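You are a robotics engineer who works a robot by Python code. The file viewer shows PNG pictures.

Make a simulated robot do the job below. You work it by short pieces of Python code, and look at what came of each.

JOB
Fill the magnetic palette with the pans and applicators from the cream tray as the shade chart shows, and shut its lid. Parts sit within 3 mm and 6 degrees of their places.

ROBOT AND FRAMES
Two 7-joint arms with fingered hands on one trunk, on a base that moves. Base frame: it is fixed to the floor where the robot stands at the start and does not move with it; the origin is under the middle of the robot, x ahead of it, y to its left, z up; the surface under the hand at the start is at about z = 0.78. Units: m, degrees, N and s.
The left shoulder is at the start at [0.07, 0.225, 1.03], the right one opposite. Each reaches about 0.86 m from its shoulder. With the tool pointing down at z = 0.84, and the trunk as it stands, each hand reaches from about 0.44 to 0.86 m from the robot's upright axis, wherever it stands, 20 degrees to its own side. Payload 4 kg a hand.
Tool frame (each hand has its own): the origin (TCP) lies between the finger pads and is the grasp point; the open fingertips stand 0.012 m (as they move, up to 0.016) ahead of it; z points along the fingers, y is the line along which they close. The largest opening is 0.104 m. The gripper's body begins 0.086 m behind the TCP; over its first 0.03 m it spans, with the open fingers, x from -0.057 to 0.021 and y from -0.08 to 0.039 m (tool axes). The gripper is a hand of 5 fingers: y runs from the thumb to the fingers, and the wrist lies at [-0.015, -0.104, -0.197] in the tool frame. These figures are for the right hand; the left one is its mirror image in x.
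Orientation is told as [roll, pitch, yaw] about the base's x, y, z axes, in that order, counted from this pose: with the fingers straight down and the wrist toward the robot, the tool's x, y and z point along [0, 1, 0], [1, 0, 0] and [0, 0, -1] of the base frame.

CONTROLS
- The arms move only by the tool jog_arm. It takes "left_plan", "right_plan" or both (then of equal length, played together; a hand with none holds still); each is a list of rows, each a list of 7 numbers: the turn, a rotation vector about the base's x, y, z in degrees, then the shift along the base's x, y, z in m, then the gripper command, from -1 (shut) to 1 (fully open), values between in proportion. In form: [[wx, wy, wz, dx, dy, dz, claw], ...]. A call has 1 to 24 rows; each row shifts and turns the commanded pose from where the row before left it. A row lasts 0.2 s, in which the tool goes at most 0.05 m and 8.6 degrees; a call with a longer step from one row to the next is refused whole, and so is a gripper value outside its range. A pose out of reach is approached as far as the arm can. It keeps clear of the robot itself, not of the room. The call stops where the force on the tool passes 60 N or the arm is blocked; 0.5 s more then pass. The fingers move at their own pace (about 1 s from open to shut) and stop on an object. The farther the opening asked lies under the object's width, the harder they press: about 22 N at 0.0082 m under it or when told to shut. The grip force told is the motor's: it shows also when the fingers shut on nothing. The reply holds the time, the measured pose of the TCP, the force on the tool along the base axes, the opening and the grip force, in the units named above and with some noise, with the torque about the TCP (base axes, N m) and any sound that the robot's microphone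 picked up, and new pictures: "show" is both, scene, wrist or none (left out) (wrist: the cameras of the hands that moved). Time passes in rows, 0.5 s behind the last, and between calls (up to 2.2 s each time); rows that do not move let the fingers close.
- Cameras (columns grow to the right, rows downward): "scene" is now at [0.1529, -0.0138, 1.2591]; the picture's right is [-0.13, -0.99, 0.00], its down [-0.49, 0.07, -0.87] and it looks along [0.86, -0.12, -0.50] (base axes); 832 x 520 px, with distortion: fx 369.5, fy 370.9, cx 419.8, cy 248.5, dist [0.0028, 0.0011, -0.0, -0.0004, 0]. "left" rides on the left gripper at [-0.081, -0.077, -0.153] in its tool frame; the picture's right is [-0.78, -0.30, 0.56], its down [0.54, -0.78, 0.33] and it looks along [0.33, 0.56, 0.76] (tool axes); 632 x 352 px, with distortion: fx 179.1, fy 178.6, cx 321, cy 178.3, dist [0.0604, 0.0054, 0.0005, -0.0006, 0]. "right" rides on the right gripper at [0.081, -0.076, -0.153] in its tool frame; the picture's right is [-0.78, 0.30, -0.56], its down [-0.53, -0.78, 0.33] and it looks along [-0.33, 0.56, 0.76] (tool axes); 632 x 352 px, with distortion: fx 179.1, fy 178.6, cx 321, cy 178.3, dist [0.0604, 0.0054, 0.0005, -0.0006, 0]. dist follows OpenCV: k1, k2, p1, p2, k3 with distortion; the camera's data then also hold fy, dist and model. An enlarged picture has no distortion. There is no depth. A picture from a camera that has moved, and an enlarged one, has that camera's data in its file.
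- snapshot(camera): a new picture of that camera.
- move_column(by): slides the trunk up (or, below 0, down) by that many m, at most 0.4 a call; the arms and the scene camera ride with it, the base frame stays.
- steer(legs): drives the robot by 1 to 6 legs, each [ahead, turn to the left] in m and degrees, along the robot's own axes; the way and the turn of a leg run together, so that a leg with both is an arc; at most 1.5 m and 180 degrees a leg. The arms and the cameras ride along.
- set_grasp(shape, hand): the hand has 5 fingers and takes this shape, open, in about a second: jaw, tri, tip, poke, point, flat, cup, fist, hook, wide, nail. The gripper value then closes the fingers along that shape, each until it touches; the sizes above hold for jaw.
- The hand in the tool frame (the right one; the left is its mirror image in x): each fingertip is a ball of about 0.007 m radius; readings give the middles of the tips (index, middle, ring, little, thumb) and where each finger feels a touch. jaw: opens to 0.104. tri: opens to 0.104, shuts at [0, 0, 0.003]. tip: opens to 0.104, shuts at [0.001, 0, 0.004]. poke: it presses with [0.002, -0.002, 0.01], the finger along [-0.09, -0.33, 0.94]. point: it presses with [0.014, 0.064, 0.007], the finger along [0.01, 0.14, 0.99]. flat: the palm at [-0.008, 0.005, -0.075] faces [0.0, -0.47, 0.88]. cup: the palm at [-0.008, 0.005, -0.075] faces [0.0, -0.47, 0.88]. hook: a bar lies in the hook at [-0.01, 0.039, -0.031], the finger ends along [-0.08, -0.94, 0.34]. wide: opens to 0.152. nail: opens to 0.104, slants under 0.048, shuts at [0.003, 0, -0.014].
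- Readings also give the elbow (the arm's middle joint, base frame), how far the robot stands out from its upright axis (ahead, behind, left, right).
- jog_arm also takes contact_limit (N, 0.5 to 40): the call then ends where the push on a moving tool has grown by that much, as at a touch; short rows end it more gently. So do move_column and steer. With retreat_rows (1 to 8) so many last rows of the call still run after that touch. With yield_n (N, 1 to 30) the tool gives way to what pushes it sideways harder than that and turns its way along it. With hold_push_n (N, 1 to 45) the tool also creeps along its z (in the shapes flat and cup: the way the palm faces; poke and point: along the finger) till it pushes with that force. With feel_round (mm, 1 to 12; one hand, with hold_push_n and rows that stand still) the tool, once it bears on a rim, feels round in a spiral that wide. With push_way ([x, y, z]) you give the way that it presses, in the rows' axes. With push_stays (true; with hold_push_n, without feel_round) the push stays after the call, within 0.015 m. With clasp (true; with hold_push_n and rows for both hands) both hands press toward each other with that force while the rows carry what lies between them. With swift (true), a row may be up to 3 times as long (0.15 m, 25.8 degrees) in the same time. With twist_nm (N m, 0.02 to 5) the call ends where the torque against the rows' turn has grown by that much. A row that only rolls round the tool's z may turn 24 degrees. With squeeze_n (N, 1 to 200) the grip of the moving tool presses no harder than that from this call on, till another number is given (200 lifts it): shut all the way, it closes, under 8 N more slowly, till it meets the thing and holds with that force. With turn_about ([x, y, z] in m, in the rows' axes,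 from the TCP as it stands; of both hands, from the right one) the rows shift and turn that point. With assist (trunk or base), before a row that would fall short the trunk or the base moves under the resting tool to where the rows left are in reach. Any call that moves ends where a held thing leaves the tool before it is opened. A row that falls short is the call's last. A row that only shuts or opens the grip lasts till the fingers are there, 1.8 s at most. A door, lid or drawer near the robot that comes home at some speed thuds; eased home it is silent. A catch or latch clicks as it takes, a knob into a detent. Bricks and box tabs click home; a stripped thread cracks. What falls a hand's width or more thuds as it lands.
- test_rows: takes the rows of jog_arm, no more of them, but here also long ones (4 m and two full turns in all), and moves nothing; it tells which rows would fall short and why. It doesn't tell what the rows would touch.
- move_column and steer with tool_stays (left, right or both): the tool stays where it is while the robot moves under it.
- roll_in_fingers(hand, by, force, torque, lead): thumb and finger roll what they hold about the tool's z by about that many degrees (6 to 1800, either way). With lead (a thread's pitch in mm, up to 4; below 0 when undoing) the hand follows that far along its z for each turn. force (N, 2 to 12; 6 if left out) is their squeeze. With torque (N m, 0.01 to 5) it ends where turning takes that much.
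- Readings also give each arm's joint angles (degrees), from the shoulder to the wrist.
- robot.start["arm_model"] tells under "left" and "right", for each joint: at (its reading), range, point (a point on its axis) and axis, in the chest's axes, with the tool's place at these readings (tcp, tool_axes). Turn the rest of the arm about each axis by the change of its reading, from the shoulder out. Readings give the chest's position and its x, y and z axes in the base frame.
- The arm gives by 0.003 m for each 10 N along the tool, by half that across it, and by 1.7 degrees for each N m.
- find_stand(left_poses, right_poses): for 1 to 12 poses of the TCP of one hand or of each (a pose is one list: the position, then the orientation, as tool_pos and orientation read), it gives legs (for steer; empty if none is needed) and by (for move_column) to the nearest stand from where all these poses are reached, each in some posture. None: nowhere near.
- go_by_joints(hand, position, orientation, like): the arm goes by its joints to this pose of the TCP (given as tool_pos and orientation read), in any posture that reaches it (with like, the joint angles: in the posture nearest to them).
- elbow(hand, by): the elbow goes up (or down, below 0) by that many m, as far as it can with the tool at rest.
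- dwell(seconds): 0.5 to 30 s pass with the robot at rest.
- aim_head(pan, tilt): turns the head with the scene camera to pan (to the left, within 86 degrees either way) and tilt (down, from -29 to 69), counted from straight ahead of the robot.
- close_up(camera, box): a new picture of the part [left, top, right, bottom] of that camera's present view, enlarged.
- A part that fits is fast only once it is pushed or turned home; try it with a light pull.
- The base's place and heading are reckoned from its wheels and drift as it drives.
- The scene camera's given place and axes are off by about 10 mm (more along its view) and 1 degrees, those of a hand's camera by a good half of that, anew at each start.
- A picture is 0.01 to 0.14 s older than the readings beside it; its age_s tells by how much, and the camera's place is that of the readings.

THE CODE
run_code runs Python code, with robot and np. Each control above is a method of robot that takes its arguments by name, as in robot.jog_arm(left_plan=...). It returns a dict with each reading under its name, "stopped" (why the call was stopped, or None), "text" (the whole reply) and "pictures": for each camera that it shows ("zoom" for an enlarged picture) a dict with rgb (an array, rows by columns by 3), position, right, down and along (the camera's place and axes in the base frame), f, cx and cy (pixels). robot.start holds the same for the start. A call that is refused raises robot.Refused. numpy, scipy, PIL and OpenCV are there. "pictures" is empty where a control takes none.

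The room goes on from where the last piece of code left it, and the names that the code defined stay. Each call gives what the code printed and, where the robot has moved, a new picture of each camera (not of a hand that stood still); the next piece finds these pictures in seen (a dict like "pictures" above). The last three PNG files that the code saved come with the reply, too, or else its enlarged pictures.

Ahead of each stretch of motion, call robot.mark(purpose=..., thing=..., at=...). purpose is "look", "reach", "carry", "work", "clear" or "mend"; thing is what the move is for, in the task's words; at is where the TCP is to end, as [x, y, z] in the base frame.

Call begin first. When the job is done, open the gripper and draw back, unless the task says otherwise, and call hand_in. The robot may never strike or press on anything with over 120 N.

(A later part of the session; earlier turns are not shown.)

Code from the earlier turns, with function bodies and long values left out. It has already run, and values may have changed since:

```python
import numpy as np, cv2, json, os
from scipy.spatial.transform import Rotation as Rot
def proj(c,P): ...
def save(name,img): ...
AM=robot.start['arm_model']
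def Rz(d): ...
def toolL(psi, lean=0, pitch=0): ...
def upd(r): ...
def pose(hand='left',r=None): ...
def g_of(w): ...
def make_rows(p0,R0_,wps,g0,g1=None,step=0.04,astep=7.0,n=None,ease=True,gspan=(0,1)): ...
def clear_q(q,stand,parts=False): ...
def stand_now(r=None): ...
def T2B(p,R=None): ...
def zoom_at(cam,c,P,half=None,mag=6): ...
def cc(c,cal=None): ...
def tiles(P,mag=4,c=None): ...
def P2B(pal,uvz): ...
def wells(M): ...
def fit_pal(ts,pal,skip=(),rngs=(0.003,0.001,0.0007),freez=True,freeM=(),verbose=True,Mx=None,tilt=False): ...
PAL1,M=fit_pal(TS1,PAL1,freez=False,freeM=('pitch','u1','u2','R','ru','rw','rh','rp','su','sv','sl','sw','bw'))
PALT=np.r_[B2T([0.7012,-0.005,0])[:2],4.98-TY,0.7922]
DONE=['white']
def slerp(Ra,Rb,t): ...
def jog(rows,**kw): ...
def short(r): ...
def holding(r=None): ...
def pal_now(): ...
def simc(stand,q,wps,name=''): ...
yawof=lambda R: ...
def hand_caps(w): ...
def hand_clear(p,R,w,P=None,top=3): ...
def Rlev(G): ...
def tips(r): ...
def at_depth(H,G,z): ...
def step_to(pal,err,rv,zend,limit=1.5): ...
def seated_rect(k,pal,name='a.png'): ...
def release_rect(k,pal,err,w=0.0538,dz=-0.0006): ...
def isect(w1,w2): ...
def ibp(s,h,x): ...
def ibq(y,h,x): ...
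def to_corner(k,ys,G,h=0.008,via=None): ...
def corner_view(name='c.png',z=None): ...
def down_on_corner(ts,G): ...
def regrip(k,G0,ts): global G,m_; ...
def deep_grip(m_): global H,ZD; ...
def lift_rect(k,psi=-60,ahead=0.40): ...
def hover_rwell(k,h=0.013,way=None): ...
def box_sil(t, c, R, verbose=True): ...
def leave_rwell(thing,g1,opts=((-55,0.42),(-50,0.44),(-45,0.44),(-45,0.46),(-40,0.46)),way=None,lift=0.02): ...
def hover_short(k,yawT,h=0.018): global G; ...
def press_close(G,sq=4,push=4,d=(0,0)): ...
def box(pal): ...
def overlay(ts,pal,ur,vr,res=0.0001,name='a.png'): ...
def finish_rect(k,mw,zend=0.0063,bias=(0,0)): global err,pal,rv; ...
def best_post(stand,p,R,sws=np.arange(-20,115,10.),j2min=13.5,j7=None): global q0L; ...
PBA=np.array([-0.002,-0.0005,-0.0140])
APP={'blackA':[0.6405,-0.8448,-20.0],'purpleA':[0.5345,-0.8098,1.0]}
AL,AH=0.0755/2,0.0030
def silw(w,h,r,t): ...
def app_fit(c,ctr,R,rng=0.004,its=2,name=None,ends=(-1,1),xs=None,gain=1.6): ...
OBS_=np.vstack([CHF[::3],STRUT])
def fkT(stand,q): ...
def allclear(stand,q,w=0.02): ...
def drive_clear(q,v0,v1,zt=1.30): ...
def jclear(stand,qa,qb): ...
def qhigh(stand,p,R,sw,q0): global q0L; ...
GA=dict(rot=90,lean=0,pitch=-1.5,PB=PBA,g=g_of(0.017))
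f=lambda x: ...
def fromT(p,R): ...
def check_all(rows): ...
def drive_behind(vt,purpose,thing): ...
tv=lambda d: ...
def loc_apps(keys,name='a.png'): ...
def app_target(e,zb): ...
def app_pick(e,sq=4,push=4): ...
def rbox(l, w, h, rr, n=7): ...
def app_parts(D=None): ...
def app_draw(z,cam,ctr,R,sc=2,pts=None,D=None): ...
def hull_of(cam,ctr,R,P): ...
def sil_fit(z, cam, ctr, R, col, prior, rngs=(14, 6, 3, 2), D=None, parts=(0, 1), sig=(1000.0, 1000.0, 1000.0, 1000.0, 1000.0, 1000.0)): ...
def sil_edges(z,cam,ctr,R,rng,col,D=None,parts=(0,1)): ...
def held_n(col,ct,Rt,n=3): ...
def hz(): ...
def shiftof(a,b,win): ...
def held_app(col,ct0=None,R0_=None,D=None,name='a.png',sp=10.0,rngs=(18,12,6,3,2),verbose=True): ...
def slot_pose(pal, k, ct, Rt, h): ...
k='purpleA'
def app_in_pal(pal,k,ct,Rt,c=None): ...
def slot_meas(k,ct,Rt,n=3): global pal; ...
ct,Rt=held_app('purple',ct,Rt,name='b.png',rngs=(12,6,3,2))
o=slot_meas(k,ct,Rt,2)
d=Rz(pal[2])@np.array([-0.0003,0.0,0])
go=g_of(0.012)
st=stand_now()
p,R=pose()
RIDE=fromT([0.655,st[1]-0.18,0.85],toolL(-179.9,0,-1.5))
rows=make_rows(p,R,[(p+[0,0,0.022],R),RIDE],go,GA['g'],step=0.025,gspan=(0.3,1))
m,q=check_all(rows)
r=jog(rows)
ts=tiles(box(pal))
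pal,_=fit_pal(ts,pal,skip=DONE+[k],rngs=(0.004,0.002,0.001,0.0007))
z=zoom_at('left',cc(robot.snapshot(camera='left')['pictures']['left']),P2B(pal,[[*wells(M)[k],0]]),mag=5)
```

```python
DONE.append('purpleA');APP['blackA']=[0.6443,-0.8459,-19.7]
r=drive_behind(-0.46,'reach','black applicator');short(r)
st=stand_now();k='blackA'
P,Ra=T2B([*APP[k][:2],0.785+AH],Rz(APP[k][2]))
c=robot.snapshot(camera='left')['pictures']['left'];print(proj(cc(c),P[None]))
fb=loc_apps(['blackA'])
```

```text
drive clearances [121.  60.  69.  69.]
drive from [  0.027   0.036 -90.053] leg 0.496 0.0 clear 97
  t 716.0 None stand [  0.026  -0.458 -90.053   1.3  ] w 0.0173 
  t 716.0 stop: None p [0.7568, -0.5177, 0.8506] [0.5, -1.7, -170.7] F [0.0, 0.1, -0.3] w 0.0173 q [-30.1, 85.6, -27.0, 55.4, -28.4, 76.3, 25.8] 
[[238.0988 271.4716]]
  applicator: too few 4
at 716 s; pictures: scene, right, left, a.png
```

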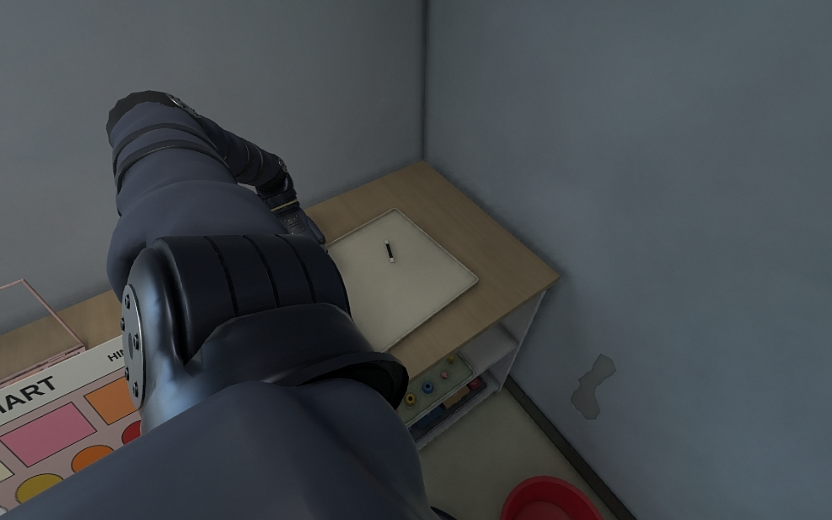

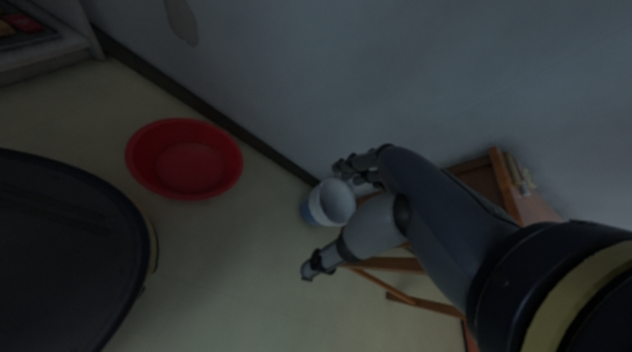

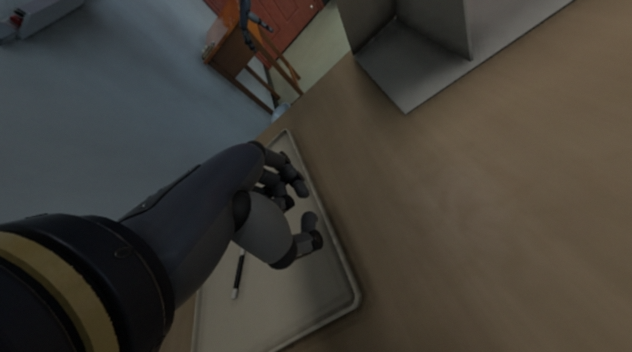

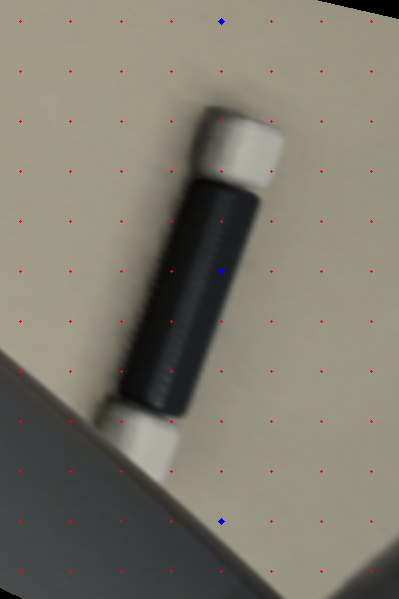

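```python
P,Ra=T2B([APP[k][0]+0.0004,APP[k][1]+0.002,0.785+AH],Rz(APP[k][2]-0.3));e=dict(c=P,R=Ra)
tg,Rg=app_target(e,0.7925+0.014)
p,R=pose()
mid=p*0.2+tg*0.8;mid[2]=tg[2]+0.03
rows=make_rows(p,R,[(mid,slerp(R,Rg,0.88)),(tg,Rg)],GA['g'],step=0.035)
m,q=check_all(rows)
print(robot.test_rows(left_plan=rows)['text'][:300])
assert m[:3].min()>0.04
robot.mark(purpose='reach',thing='black applicator',at=app_target(e,0.7925)[0].tolist())
r=jog(rows);short(r);tips(r)
print(clear_q(r['left_joint angles'],stand_now())[:2])
ee=[]
for i in range(2):
    c=robot.snapshot(camera='left')['pictures']['left']
    z=zoom_at('left',cc(c),e['c'][None],mag=5)
    e2=app_fit([z],e['c'],e['R'],rng=0.0035,its=3,name=True,ends=(-1,),xs=np.arange(-0.034,0.002,0.002));print(e2,yawof(e2['R']),yawof(e['R']),((e2['c']-e['c'])@e['R']*1e3).round(1));ee.append(e2)
save('b.png',app_fit.im);zflat=z
```

```text
rows 12 arm/hand-chart/lid/height [ 87. 162. 354.  12.] sw 111 [  2.  70. -35.  53. -37.  38.  91.]
every row is in reach
left fingertips at the last pose, as now bent (base frame): [[0.778, -0.742, 0.807], [0.794, -0.725, 0.839], [0.81, -0.724, 0.847], [0.821, -0.725, 0.854], [0.785, -0.711, 0.807]]
  t 718.9 stop: None p [0.7835, -0.7295, 0.7907] [-0.3, -1.3, -101.2] F [-0.2, 0.5, -0.8] w 0.017 q [3.0, 69.8, -36.1, 53.2, -36.2, 37.9, 91.3] 
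  tips [-0.0031, 0.0161, -0.0141] [-0.0024, -0.0156, -0.0154] ff 0.1 touch None
(np.float64(0.08914694587790035), np.float64(111.4156482795493))
{'c': array([ 0.7825, -0.7244,  0.788 ]), 'R': array([[ 0.9833,  0.1821,  0.    ],
       [-0.1821,  0.9833,  0.    ],
       [ 0.    ,  0.    ,  1.    ]]), 'n': 17, 'span': (np.float64(-0.034), np.float64(0.0)), 'ends': {-1: np.float64(-0.0)}, 'dw': 0.51} -10.49191034434098 -10.94685999079902 [1.2 0.5 0. ]
{'c': array([ 0.7825, -0.7245,  0.788 ]), 'R': array([[ 0.9832,  0.1825,  0.    ],
       [-0.1825,  0.9832,  0.    ],
       [ 0.    ,  0.    ,  1.    ]]), 'n': 17, 'span': (np.float64(-0.034), np.float64(0.0)), 'ends': {-1: np.float64(-0.0)}, 'dw': 0.51} -10.512549261923812 -10.94685999079902 [1.2 0.5 0. ]
at 719 s; pictures: scene, left, b.png
```

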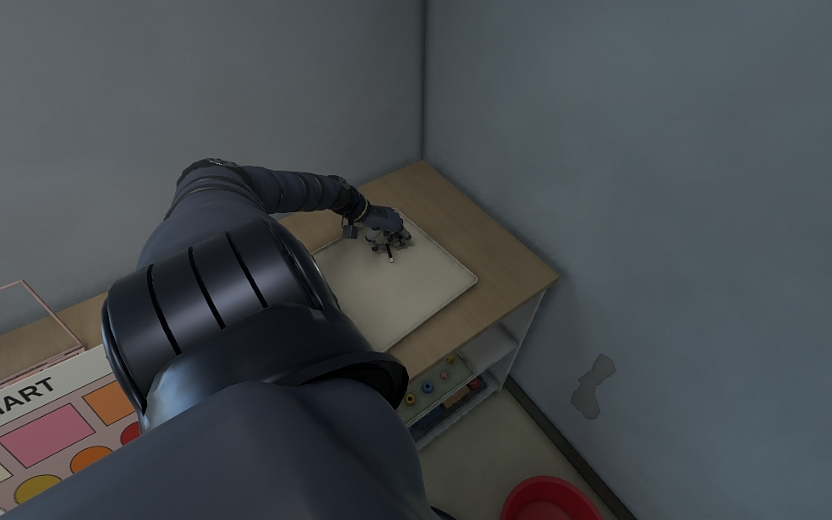

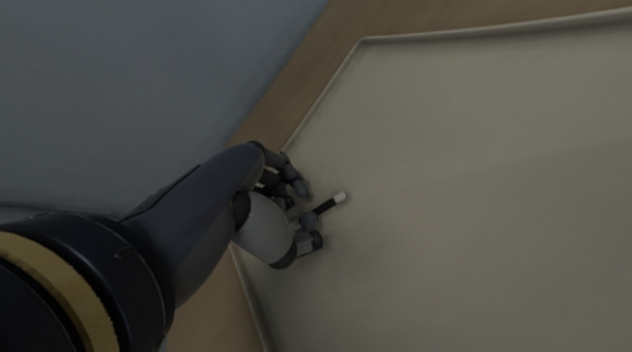

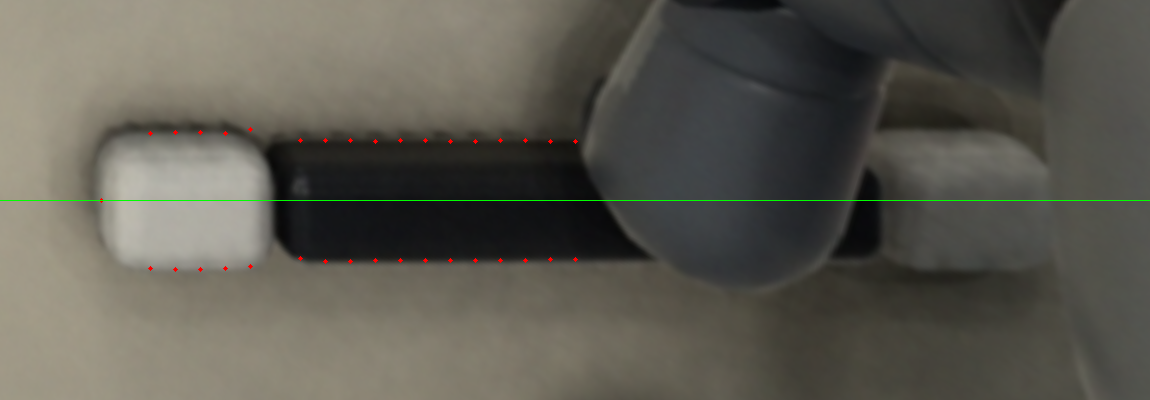

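```python
e=ee[-1]
# bias of my outline fit, from the picture where it lies flat
def pr_flat(cn,Rn): 
    e_=np.degrees(Rot.from_matrix(e['R'].T@Rn).as_rotvec());return [(cn[2]-0.788)/0.00002,e_[0]/1.5,e_[1]/10,e_[2]/10]
cf,Rf,E,mad,sd=sil_fit(zflat,cc(zflat),e['c'].copy(),e['R'].copy(),'black',pr_flat,rngs=(6,3,2))
print('flat fit',((cf-e['c'])@e['R']*1e3).round(2),np.degrees(Rot.from_matrix(e['R'].T@Rf).as_rotvec()).round(2),len(E),mad,sd.round(2))
save('b.png',app_draw(zflat,cc(zflat),cf,Rf,pts=E[:,1:]))
e=dict(c=e['c']+e['R']@[0.0008,0,0],R=e['R'])
r=app_pick(e)
g=GA['g']
r=jog([[0,0,0,0,0,0,g]]*3+[[0,0,0,0,0,0,-1]]*2,hold_push_n=4,squeeze_n=5);short(r);tips(r)
p,R=pose();print('ball line',f(p+R@GA['PB']-np.r_[e['c'][:2],0.785]))
if holding(r) or r['left_width']>0.002:
    robot.mark(purpose='carry',thing='black applicator',at=(p+[0,0,0.016]).tolist())
    r=jog([[0,0,0,0,0,0.008,-1]]*2);short(r);tips(r)
    ct,Rt=held_app('black')
```

```text
flat fit [-0.44  0.04 -0.  ] [ 1.04  2.59 -1.3 ] 94 0.36072592106114604 [0.04 0.03 0.02 1.37 0.17 0.12]
  t 720.0 stop: None p [0.7842, -0.7238, 0.7804] [0.0, -1.3, -100.4] F [0.2, -0.6, -0.3] w 0.017 q [2.8, 68.1, -35.6, 51.1, -35.8, 37.7, 89.6] 
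  tips [-0.0031, 0.0161, -0.0141] [-0.0024, -0.0156, -0.0154] ff 0.0 touch None
  t 721.7 stop: None p [0.7855, -0.7249, 0.7755] [0.0, -1.5, -100.3] F [0.7, -0.4, 2.8] w 0.0076 q [3.4, 67.1, -35.6, 49.8, -35.9, 38.1, 88.9] 
  tips [-0.0045, 0.0089, -0.0155] [-0.0028, -0.0108, -0.0156] ff 4.9 touch [[-0.006, 0.0082, -0.0097], None, None, None, [-0.0021, -0.005, -0.0152]]
ball line [0. 1. 4.]
  t 722.6 stop: None p [0.7847, -0.723, 0.7908] [-0.1, -1.5, -100.2] F [-0.5, 0.0, 0.5] w 0.0048 q [1.4, 70.0, -35.3, 53.6, -34.7, 36.9, 90.4] 
  tips [-0.004, 0.0083, -0.0141] [-0.0028, -0.0108, -0.0156] ff 4.7 touch [[-0.0017, 0.0028, -0.0118], None, None, None, [-0.0019, -0.0049, -0.0128]]
held: ctr [ -2.7  -1.3 -10.4] roll/pitch/yaw [ 0.3  1.9 -3.1] ball mid in app [-0.8  0.   4.5] n 105 mad 0.63 sd [0.08 0.08 0.15 1.06 0.17 0.11]
at 723 s; pictures: scene, left, b.png, a.png
```

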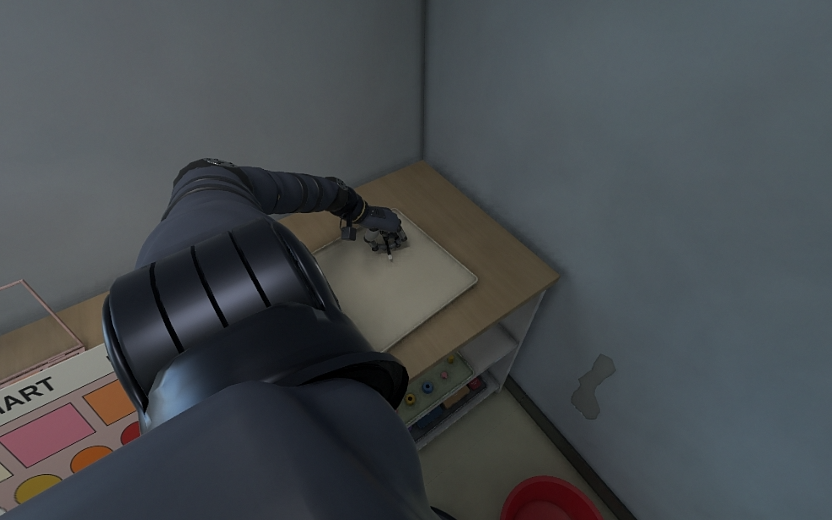

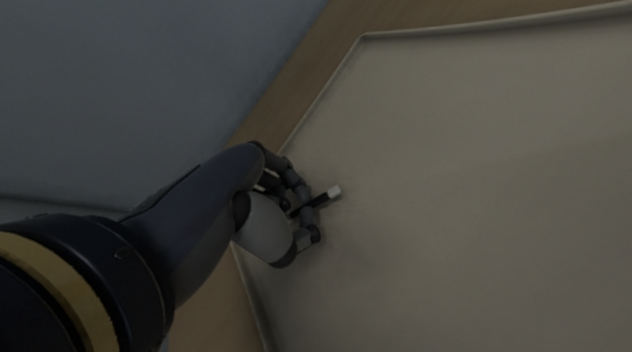

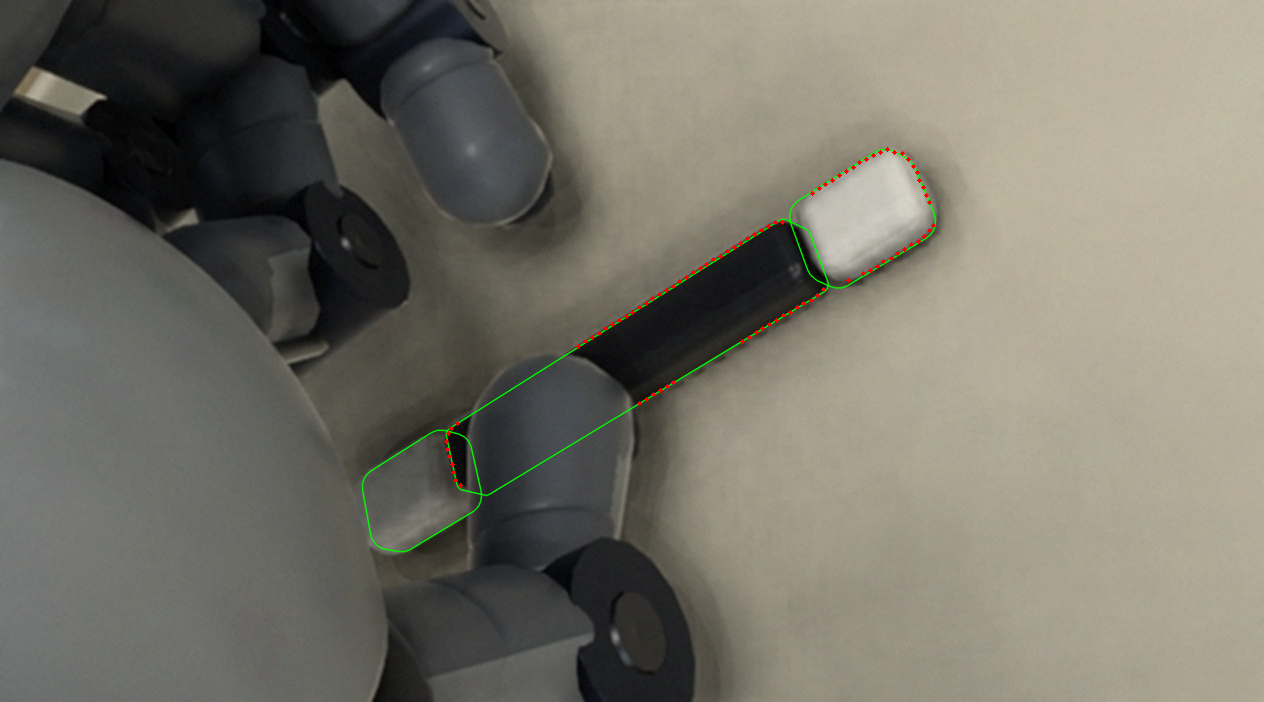

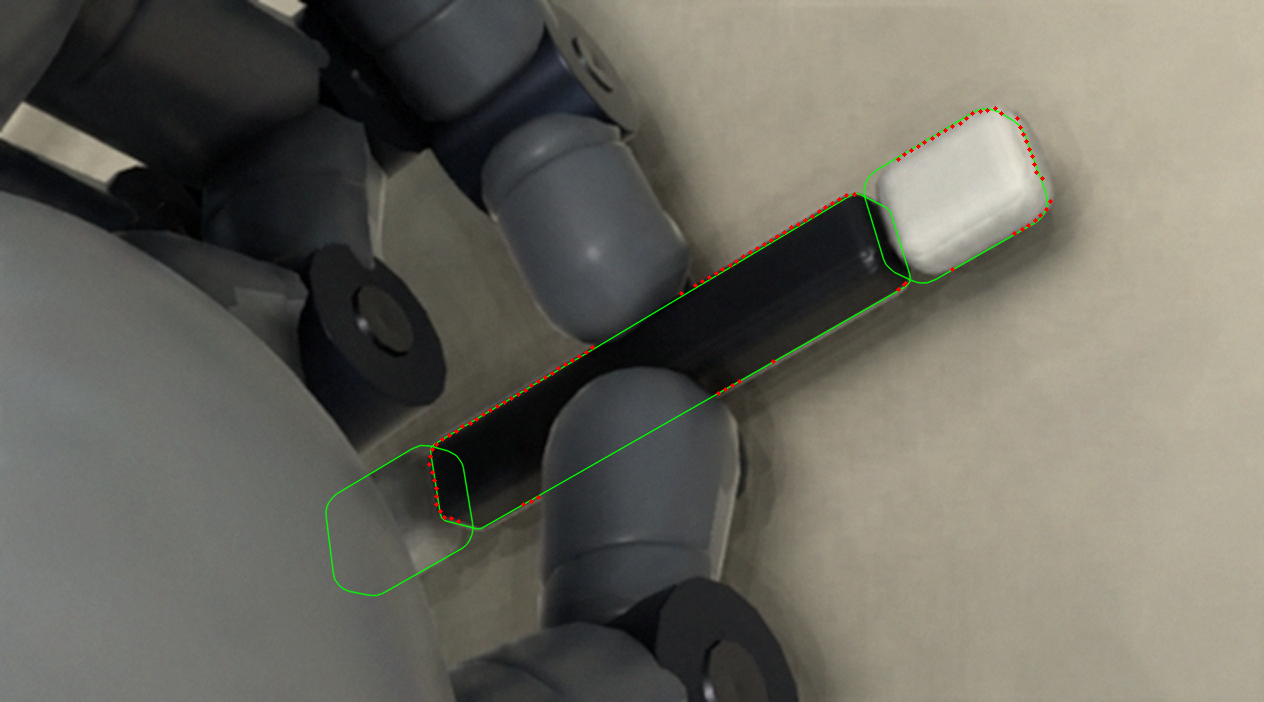

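```python
z1=hz()
r=upd(robot.dwell(seconds=2));short(r);tips(r)
z2=hz()
def shiftg(a,b,win):
    x0,y0,x1,y1=win;A=a['rgb'][y0:y1,x0:x1].astype(np.float32).mean(-1);B=b['rgb'][y0:y1,x0:x1].astype(np.float32).mean(-1)
    w=np.eye(2,3,dtype=np.float32);_,w=cv2.findTransformECC(A,B,w,cv2.MOTION_TRANSLATION,(3,100,1e-6),None,5);return w[:,2].round(2)
print(shiftg(z1,z2,(330,30,500,170)))
ct,Rt=held_app('black',ct,Rt,rngs=(5,3,2))
st=stand_now();p,R=pose()
RIDE=fromT([0.655,st[1]-0.18,0.85],toolL(-179.9,0,-1.5))
w1=fromT([0.648,-0.82,0.825],toolL(-118,0,-1.5))
w2=fromT([0.655,-0.72,0.848],toolL(-155,0,-1.5))
rows=make_rows(p,R,[w1,w2,RIDE],-1,step=0.03,astep=6.5)
m,q=check_all(rows);print(robot.test_rows(left_plan=rows)['text'][:100])
print('drive',f(drive_clear(q,st[1],0.15)))
for v in (0.1,0.13,0.15,0.17):
    s_=[0.026,v,-90,1.30];p0,R0_=fkT(s_,q)
    tgT=P2B(PALT,[-0.0634,0.0543,0.0])+[0,0,-0.008]
    print(v,p0.round(3),tgT.round(3),f(allclear(s_,q)),end=' ')
    qq=simc(s_,q,[(tgT+[0,0,0.02],toolL(-178,0,-1.5)),(tgT,toolL(-178,0,-1.5))]);print('     ',f(allclear(s_,qq)))
```

```text
t 724.6 stop: None p [0.7849, -0.7231, 0.7905] [-0.1, -1.5, -100.2] F [0.1, -0.4, 0.0] w 0.0045 q [1.5, 70.0, -35.3, 53.5, -34.7, 36.9, 90.4] 
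  tips [-0.004, 0.0083, -0.0141] [-0.0028, -0.0108, -0.0156] ff 5.0 touch [[-0.002, 0.0032, -0.0131], None, None, None, [-0.0022, -0.0046, -0.0132]]
[1.16 2.8 ]
held: ctr [ -2.8  -1.4 -10.2] roll/pitch/yaw [ 0.7  2.  -4.4] ball mid in app [-0.8 -0.   4.6] n 109 mad 0.54 sd [0.08 0.08 0.15 1.01 0.16 0.11]
  rows 12 arm/hand-chart/lid/height [101. 172. 354.  29.] sw 142 [-25.  85. -32.  55. -29.  77.  26.]
every row is in reach
left fingertips at the last pose, as now bent (base frame): [[0.751, -0.518, 0
drive [121.  62.  69.  70.]
0.1 [ 0.654 -0.082  0.85 ] [ 0.634 -0.009  0.784] [125.  63.  69.  70.]                        [167. 109. 124. 195.  90. 162.] sw 153 err 0 n4 [-30.  79. -37.  53. -23.  70.  17.]
      [109.  54.  50.   4.]
0.13 [ 0.654 -0.052  0.85 ] [ 0.634 -0.009  0.784] [133.  73.  69.  70.]                        [174. 114. 126. 199.  92. 166.] sw 144 err 0 n4 [-24.  77. -35.  52. -31.  72.  23.]
      [114.  54.  50.   4.]
0.15 [ 0.654 -0.032  0.85 ] [ 0.634 -0.009  0.784] [141.  85.  69.  70.]                        [178. 117. 129. 202.  95. 170.] sw 137 err 0 n3 [-20.  75. -34.  50. -36.  74.  26.]
      [117.  54.  50.   4.]
0.17 [ 0.654 -0.012  0.85 ] [ 0.634 -0.009  0.784] [150.  90.  69.  70.]                        [181. 120. 131. 202.  97. 173.] sw 131 err 0 n3 [-15.  74. -33.  48. -40.  76.  29.]
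      [120.  54.  50.   4.]
at 725 s; pictures: scene, a.png
```

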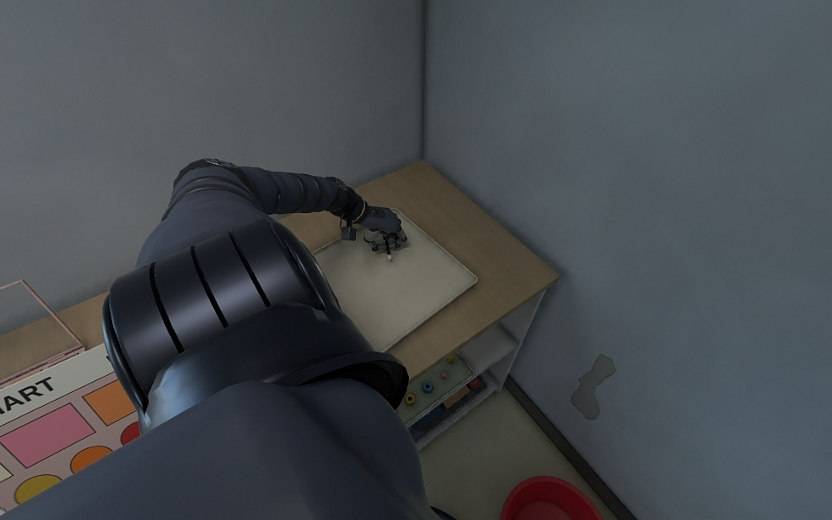

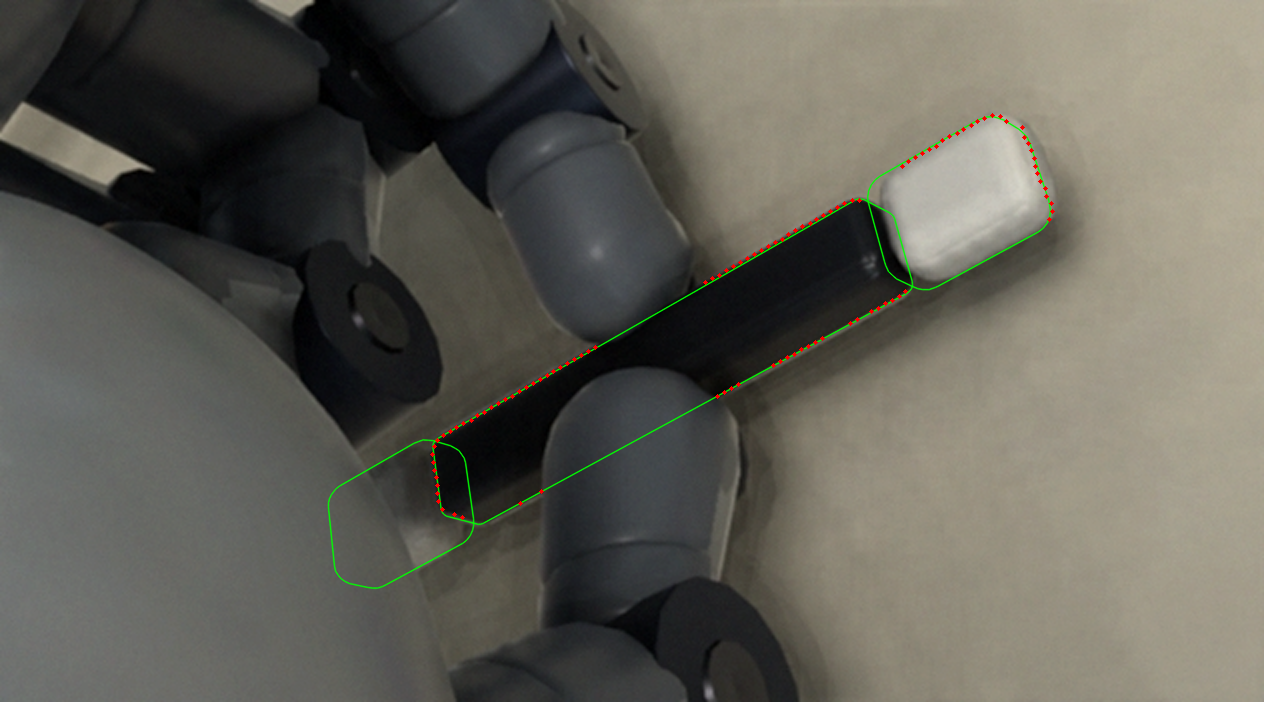

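```python
r=upd(robot.dwell(seconds=2));short(r);tips(r)
z3=hz();print(shiftg(z2,z3,(330,30,500,170)),shiftg(z2,z3,(160,190,230,260)))
ct,Rt=held_app('black',ct,Rt,rngs=(5,3,2))
```

```text
t 726.6 stop: None p [0.7849, -0.7231, 0.7905] [-0.1, -1.5, -100.2] F [-0.3, 0.6, -0.3] w 0.0045 q [1.5, 70.0, -35.3, 53.5, -34.7, 36.9, 90.4] 
  tips [-0.004, 0.0083, -0.0141] [-0.0028, -0.0108, -0.0156] ff 4.8 touch [[-0.0012, 0.0023, -0.0123], None, None, None, [-0.0024, -0.0048, -0.0129]]
[ 0.01 -0.01] [0.01 0.01]
held: ctr [ -2.8  -1.4 -10.3] roll/pitch/yaw [ 1.   2.1 -4.4] ball mid in app [-0.8  0.   4.6] n 107 mad 0.61 sd [0.08 0.08 0.15 1.05 0.16 0.1 ]
at 727 s; pictures: scene, a.png
```

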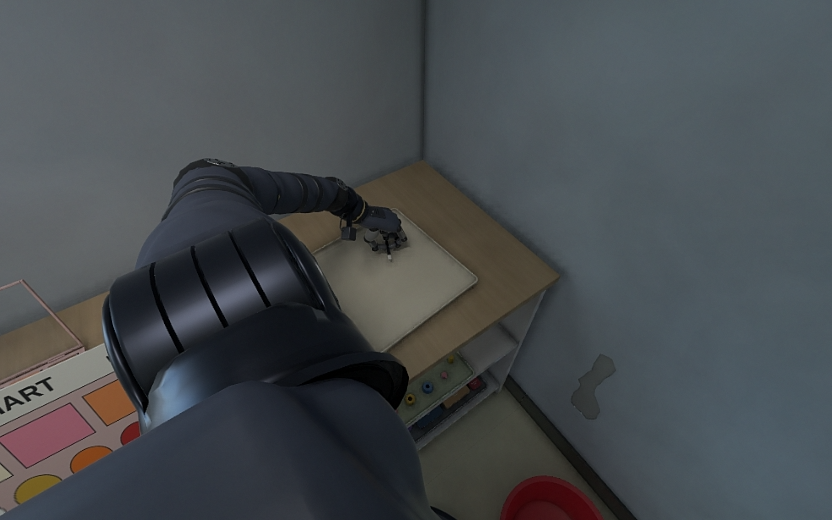

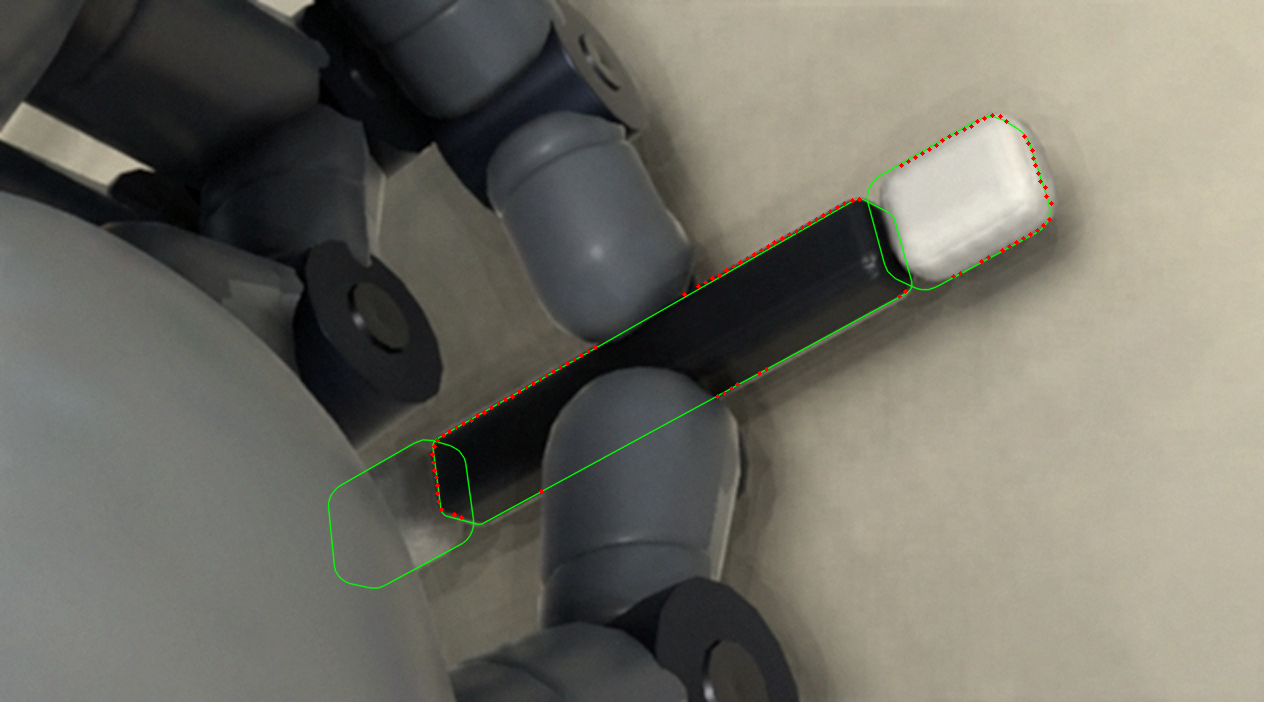

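```python
print(toolL(0,0,20).round(2), toolL(0,0,-20).round(2))
print(AM['left']['point'][:2] if 'point' in AM['left'] else AM['left'].keys())
```

```text
[[ 0.    0.94 -0.34]
 [ 1.    0.    0.  ]
 [ 0.   -0.34 -0.94]] [[ 0.    0.94  0.34]
 [ 1.    0.    0.  ]
 [ 0.    0.34 -0.94]]
[[0.0698, 0.155, 0.0001], [0.0698, 0.225, 0.0001]]
at 727 s; pictures: none, as the robot has not moved
```

```python
HU,HH,LL=0.087,0.003,0.163
def lid_edge(th,v,r=LL,palt=None):
    palt=PALT if palt is None else palt;t=np.radians(th);return P2B(palt,[HU-r*np.cos(t),v,HH+r*np.sin(t)])
def fork(th,al,psi,v=0.09,r=LL-0.008):
    R=toolL(psi,0,-al);return lid_edge(th,v,r)-R@PBA,R
def wall_clear(p,R,w): return min(0.88-max((p+R@a)[0],(p+R@b)[0])-r_ for a,b,r_ in hand_caps(w).values())
def floor_clear(p,R,w): return min(min((p+R@a)[2],(p+R@b)[2])-r_-0.78 for a,b,r_ in hand_caps(w).values())
for vb in (0.15,0.25,0.35):
  for psi in (-15,-35):
    print('base',vb,'psi',psi)
    for th,al in ((108,10),(70,20),(35,35),(10,42)):
        p_,R_=fork(th,al,psi);d,ok,_=best_post([0.026,vb,-90,1.30],p_,R_,sws=np.arange(-20,150,15.),j7=90)
        print('   ',th,al,p_.round(3),'d %.2f'%d,'wall %.0f floor %.0f chart %.0f'%(wall_clear(p_,R_,0.02)*1e3,floor_clear(p_,R_,0.02)*1e3,hand_clear(p_,R_,0.02,OBS_)[0]*1e3),ok)
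```

```text
base 0.15 psi -15
    108 10 [0.836 0.027 0.929] d 0.50 wall -1 floor 151 chart 151 [(-20, 52), (-5, 87), (10, 118), (25, 141), (40, 141), (55, 141), (70, 141), (85, 141)]
    70 20 [0.737 0.027 0.928] d 0.40 wall 106 floor 143 chart 45 [(55, 34), (70, 34), (85, 34)]
    35 35 [0.666 0.026 0.873] d 0.40 wall 190 floor 78 chart 32 [(85, 24), (100, 24)]
    10 42 [0.642 0.026 0.812] d 0.45 wall 220 floor 12 chart 33 [(100, 25), (115, 25), (130, 25), (145, 25)]
base 0.15 psi -35
    108 10 [0.836 0.026 0.929] d 0.52 wall -10 floor 151 chart 161 [(-20, 68), (-5, 106), (10, 142), (25, 150), (40, 150), (55, 150), (70, 150), (85, 150)]
    70 20 [0.737 0.025 0.928] d 0.43 wall 101 floor 143 chart 88 [(70, 78), (85, 78)]
    35 35 [0.665 0.023 0.873] d 0.42 wall 191 floor 78 chart 94 [(100, 86)]
    10 42 [0.641 0.023 0.812] d 0.48 wall 223 floor 12 chart 97 [(115, 90), (130, 90), (145, 90)]
base 0.25 psi -15
    108 10 [0.836 0.027 0.929] d 0.51 wall -1 floor 151 chart 151 [(-20, 97), (-5, 124), (10, 141), (25, 141), (40, 141), (55, 141), (70, 141), (85, 141)]
    70 20 [0.737 0.027 0.928] d 0.41 wall 106 floor 143 chart 45 [(40, 34), (55, 34), (70, 34), (85, 34)]
    35 35 [0.666 0.026 0.873] d 0.41 wall 190 floor 78 chart 32 [(55, 24), (70, 24), (85, 24), (100, 24), (115, 24), (130, 24), (145, 24)]
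    10 42 [0.642 0.026 0.812] d 0.46 wall 220 floor 12 chart 33 [(70, 25), (85, 25), (100, 25), (115, 25), (130, 25), (145, 25)]
base 0.25 psi -35
    108 10 [0.836 0.026 0.929] d 0.52 wall -10 floor 151 chart 161 [(-20, 119), (-5, 150), (10, 150), (25, 150), (40, 150), (55, 150), (70, 150), (85, 150)]
    70 20 [0.737 0.025 0.928] d 0.43 wall 101 floor 143 chart 88 [(40, 78), (55, 78), (70, 78), (85, 78)]
    35 35 [0.665 0.023 0.873] d 0.42 wall 191 floor 78 chart 94 [(70, 86), (85, 86), (100, 86), (115, 86)]
    10 42 [0.641 0.023 0.812] d 0.47 wall 223 floor 12 chart 97 [(85, 90), (100, 90), (115, 90), (130, 90), (145, 90)]
base 0.35 psi -15
    108 10 [0.836 0.027 0.929] d 0.54 wall -1 floor 151 chart 151 [(-20, 134), (-5, 141), (10, 141), (25, 141), (40, 141), (55, 141), (70, 141), (85, 141), (100, 141), (115, 141)]
    70 20 [0.737 0.027 0.928] d 0.44 wall 106 floor 143 chart 45 [(10, 34), (25, 34), (40, 34), (55, 34), (70, 34), (85, 34), (100, 34)]
    35 35 [0.666 0.026 0.873] d 0.44 wall 190 floor 78 chart 32 [(40, 24), (55, 24), (70, 24), (85, 24), (100, 24), (115, 24), (130, 24), (145, 24)]
    10 42 [0.642 0.026 0.812] d 0.49 wall 220 floor 12 chart 33 [(40, 25), (55, 25), (70, 25), (85, 25), (100, 25), (115, 25), (130, 25), (145, 25)]
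base 0.35 psi -35
    108 10 [0.836 0.026 0.929] d 0.54 wall -10 floor 151 chart 161 [(-20, 150), (-5, 150), (10, 150), (25, 150), (40, 150), (55, 150), (70, 150), (85, 150), (100, 150)]
    70 20 [0.737 0.025 0.928] d 0.45 wall 101 floor 143 chart 88 [(10, 78), (25, 78), (40, 78), (55, 78), (70, 78), (85, 78), (100, 78)]
    35 35 [0.665 0.023 0.873] d 0.44 wall 191 floor 78 chart 94 [(55, 86), (70, 86), (85, 86), (100, 86), (115, 86), (130, 86), (145, 86)]
    10 42 [0.641 0.023 0.812] d 0.49 wall 223 floor 12 chart 97 [(55, 90), (70, 90), (85, 90), (100, 90), (115, 90), (130, 90), (145, 90)]
at 727 s; pictures: none, as the robot has not moved
```

```python
st=stand_now();p,R=pose()
for dv in (-0.24,-0.28,-0.30):
    RIDE=fromT([0.655,st[1]+dv,0.85],toolL(-177,0,-1.5))
    w1=fromT([0.648,-0.835,0.82],toolL(-120,0,-1.5))
    rows=make_rows(p,R,[w1,RIDE],-1,step=0.03,astep=6.5)
    m,q=check_all(rows)
    print('drive',f(drive_clear(q,st[1],0.26)))
    for v in (0.26,):
        s_=[0.026,v,-90,1.30];p0,R0_=fkT(s_,q)
        tgT=P2B(PALT,[-0.0634,0.0543,0.0])+[0,0,-0.008]
        print(v,p0.round(3),tgT.round(3),f(allclear(s_,q)),end=' ')
        qq=simc(s_,q,[(tgT+[0,0,0.02],toolL(-177,0,-1.5)),(tgT,toolL(-177,0,-1.5))]);print('     ',f(allclear(s_,qq)))
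        # on to the lid
        wps=[(tgT+[0,0,0.04],toolL(-175,0,-1.5)),(np.array([0.66,0.04,0.93]),toolL(-110,0,-1.5)),(np.array([0.72,0.05,1.0]),toolL(-50,0,-15)),(fork(108,25,-25)[0]+[0,0,0.04],fork(108,25,-25)[1])]
        q2=simc(s_,qq,wps,'to lid')
        for th,al in ((108,25),(70,25),(35,35),(10,42)): q2=simc(s_,q2,[fork(th,al,-25)],'lid %d'%th)
```

```text
rows 12 arm/hand-chart/lid/height [ 95. 212. 409.  23.] sw 122 [ -2.  78. -37.  48. -43.  83.  37.]
drive [101.  62.  68.  70.]
0.26 [0.654 0.018 0.85 ] [ 0.634 -0.009  0.784] [172. 105.  69.  70.]                        [183. 121. 135. 202. 101. 177.] sw 108 err 0 n3 [ 12.  65. -40.  34. -56.  85.  36.]
      [121.  54.  50.   4.]
to lid                 [211. 135. 120. 121.  84. 159.] sw 167 err 0 n24 [ -2. 108. -76.  90. 162.  40.  -6.]
lid 108                [332. 192. 189. 120. 290. 246.] sw 166 err 0 n3 [ -2. 102. -75.  85. 161.  42.  -7.]
lid 70                 [335. 152. 145.  58. 202. 172.] sw 149 err 2 n4 [  48.  106. -114.  106.  163.   56.  -28.]
lid 35                 [277. 149. 128.  55. 155. 144.] sw 163 err 0 n4 [  45.   87. -124.  108.  162.   87.  -17.]
lid 10                 [195. 150. 130.  56. 156. 146.] sw 169 err 0 n3 [  27.   71. -114.   94.  164.   98.  -11.]
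  rows 12 arm/hand-chart/lid/height [ 95. 217. 447.  23.] sw 109 [ 13.  72. -39.  40. -53.  88.  41.]
drive [82. 62. 68. 70.]
0.26 [ 0.654 -0.022  0.85 ] [ 0.634 -0.009  0.784] [144.  89.  69.  70.]                        [183. 121. 131. 203.  97. 172.] sw 109 err 0 n3 [ 13.  65. -41.  34. -55.  85.  36.]
      [121.  54.  50.   4.]
to lid                 [211. 135. 120. 121.  84. 159.] sw 166 err 0 n24 [ -0. 108. -76.  90. 162.  40.  -7.]
lid 108                [333. 192. 189. 120. 290. 246.] sw 165 err 0 n3 [ -1. 102. -76.  85. 161.  42.  -8.]
lid 70                 [336. 152. 145.  58. 202. 172.] sw 149 err 2 n4 [  49.  106. -114.  106.  163.   56.  -29.]
lid 35                 [277. 149. 128.  55. 155. 144.] sw 163 err 0 n4 [  45.   87. -125.  108.  162.   87.  -17.]
lid 10                 [195. 150. 130.  56. 156. 146.] sw 169 err 0 n3 [  27.   71. -114.   94.  164.   98.  -11.]
  rows 12 arm/hand-chart/lid/height [ 95. 218. 467.  23.] sw 103 [ 20.  69. -41.  35. -58.  91.  41.]
drive [72. 62. 68. 70.]
0.26 [ 0.654 -0.042  0.85 ] [ 0.634 -0.009  0.784] [128.  77.  68.  70.]                        [183. 121. 128. 202.  94. 169.] sw 109 err 0 n3 [ 13.  65. -41.  34. -55.  84.  36.]
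      [121.  54.  50.   4.]
to lid                 [211. 135. 120. 121.  84. 159.] sw 166 err 0 n24 [  0. 108. -77.  90. 162.  40.  -7.]
lid 108                [333. 192. 189. 120. 290. 246.] sw 165 err 0 n3 [ -0. 102. -76.  85. 161.  42.  -8.]
lid 70                 [336. 152. 145.  58. 202. 172.] sw 149 err 2 n4 [  49.  106. -114.  106.  163.   56.  -29.]
lid 35                 [277. 149. 128.  55. 155. 144.] sw 163 err 0 n4 [  45.   87. -125.  108.  162.   87.  -17.]
lid 10                 [195. 150. 130.  56. 156. 146.] sw 169 err 0 n3 [  27.   71. -114.   94.  164.   98.  -11.]
at 727 s; pictures: none, as the robot has not moved
```

```python
st=stand_now();p,R=pose()
RIDE=fromT([0.655,st[1]-0.28,0.85],toolL(-177,0,-1.5))
w1=fromT([0.648,-0.835,0.82],toolL(-120,0,-1.5))
rows=make_rows(p,R,[w1,RIDE],-1,step=0.03,astep=6.5)
m,q=check_all(rows);t_=robot.test_rows(left_plan=rows)['text'];print(t_[:60]);assert t_.startswith('every row')
robot.mark(purpose='carry',thing='black applicator',at=(T2B(P2B(PALT,[-0.0634,0.0543,0.0]))+[0,0,-0.008]).tolist())
r=jog(rows);short(r);tips(r)
ct,Rt=held_app('black',ct,Rt,rngs=(5,3,2),name=None)
assert holding(r) and r['left_width']>0.0035
r=drive_behind(0.25,'carry','black applicator');short(r);tips(r)
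ct,Rt=held_app('black',ct,Rt,rngs=(5,3,2),name='b.png')
pal=pal_now();print(pal.round(4))
ts=tiles(box(pal));print(len(ts))
pal,_=fit_pal(ts,pal,skip=DONE,rngs=(0.006,0.003,0.001,0.0007))
overlay(ts,pal,(-0.095,0.095),(-0.135,0.135),res=0.0002)
```

```text
rows 12 arm/hand-chart/lid/height [ 95. 217. 447.  23.] sw 109 [ 13.  72. -39.  40. -53.  88.  41.]
every row is in reach
left fingertips at the last pose, as n
  t 729.4 stop: None p [0.7734, -0.6179, 0.8493] [0.2, -1.4, -168.1] F [0.3, -0.1, 0.4] w 0.0037 q [12.2, 72.9, -39.6, 41.0, -52.8, 87.6, 40.8] 
  tips [-0.004, 0.0083, -0.0141] [-0.0031, -0.0106, -0.0146] ff 5.0 touch [[-0.0032, 0.0031, -0.0114], None, None, None, [-0.0027, -0.0059, -0.0128]]
held: ctr [ -3.7  -1.2 -10.5] roll/pitch/yaw [-0.2  2.3 -3.5] ball mid in app [-0.  -0.   3.9] n 47 mad 0.75 sd [0.1  0.09 0.18 1.33 0.24 0.18]
  drive clearances [83. 61. 69. 69.]
drive from [  0.026  -0.458 -90.053] leg -0.708 0.0 clear 85
  t 733.4 None stand [  0.021   0.259 -89.653   1.301] w 0.0038 
  t 733.4 stop: None p [0.6592, 0.0896, 0.8491] [0.0, -1.4, -167.6] F [-0.4, -0.4, -0.4] w 0.0038 q [12.3, 72.8, -39.6, 41.0, -52.8, 87.6, 40.9] 
  tips [-0.004, 0.0083, -0.0141] [-0.0031, -0.0106, -0.0146] ff 4.7 touch [[-0.0029, 0.003, -0.0117], None, None, None, [-0.0033, -0.0052, -0.0141]]
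held: ctr [-3.1 -1.5 -9.8] roll/pitch/yaw [ 2.6  2.2 -2.2] ball mid in app [-0.6 -0.   4.6] n 84 mad 0.42 sd [0.09 0.1  0.17 1.3  0.21 0.15]
[0.71   0.054  8.7844 0.7924]
6
pal [0.709  0.0572 9.6997 0.7938] n 48 inl 41 mad mm 0.063
at 733 s; pictures: scene, right, left, b.png, a.png
```

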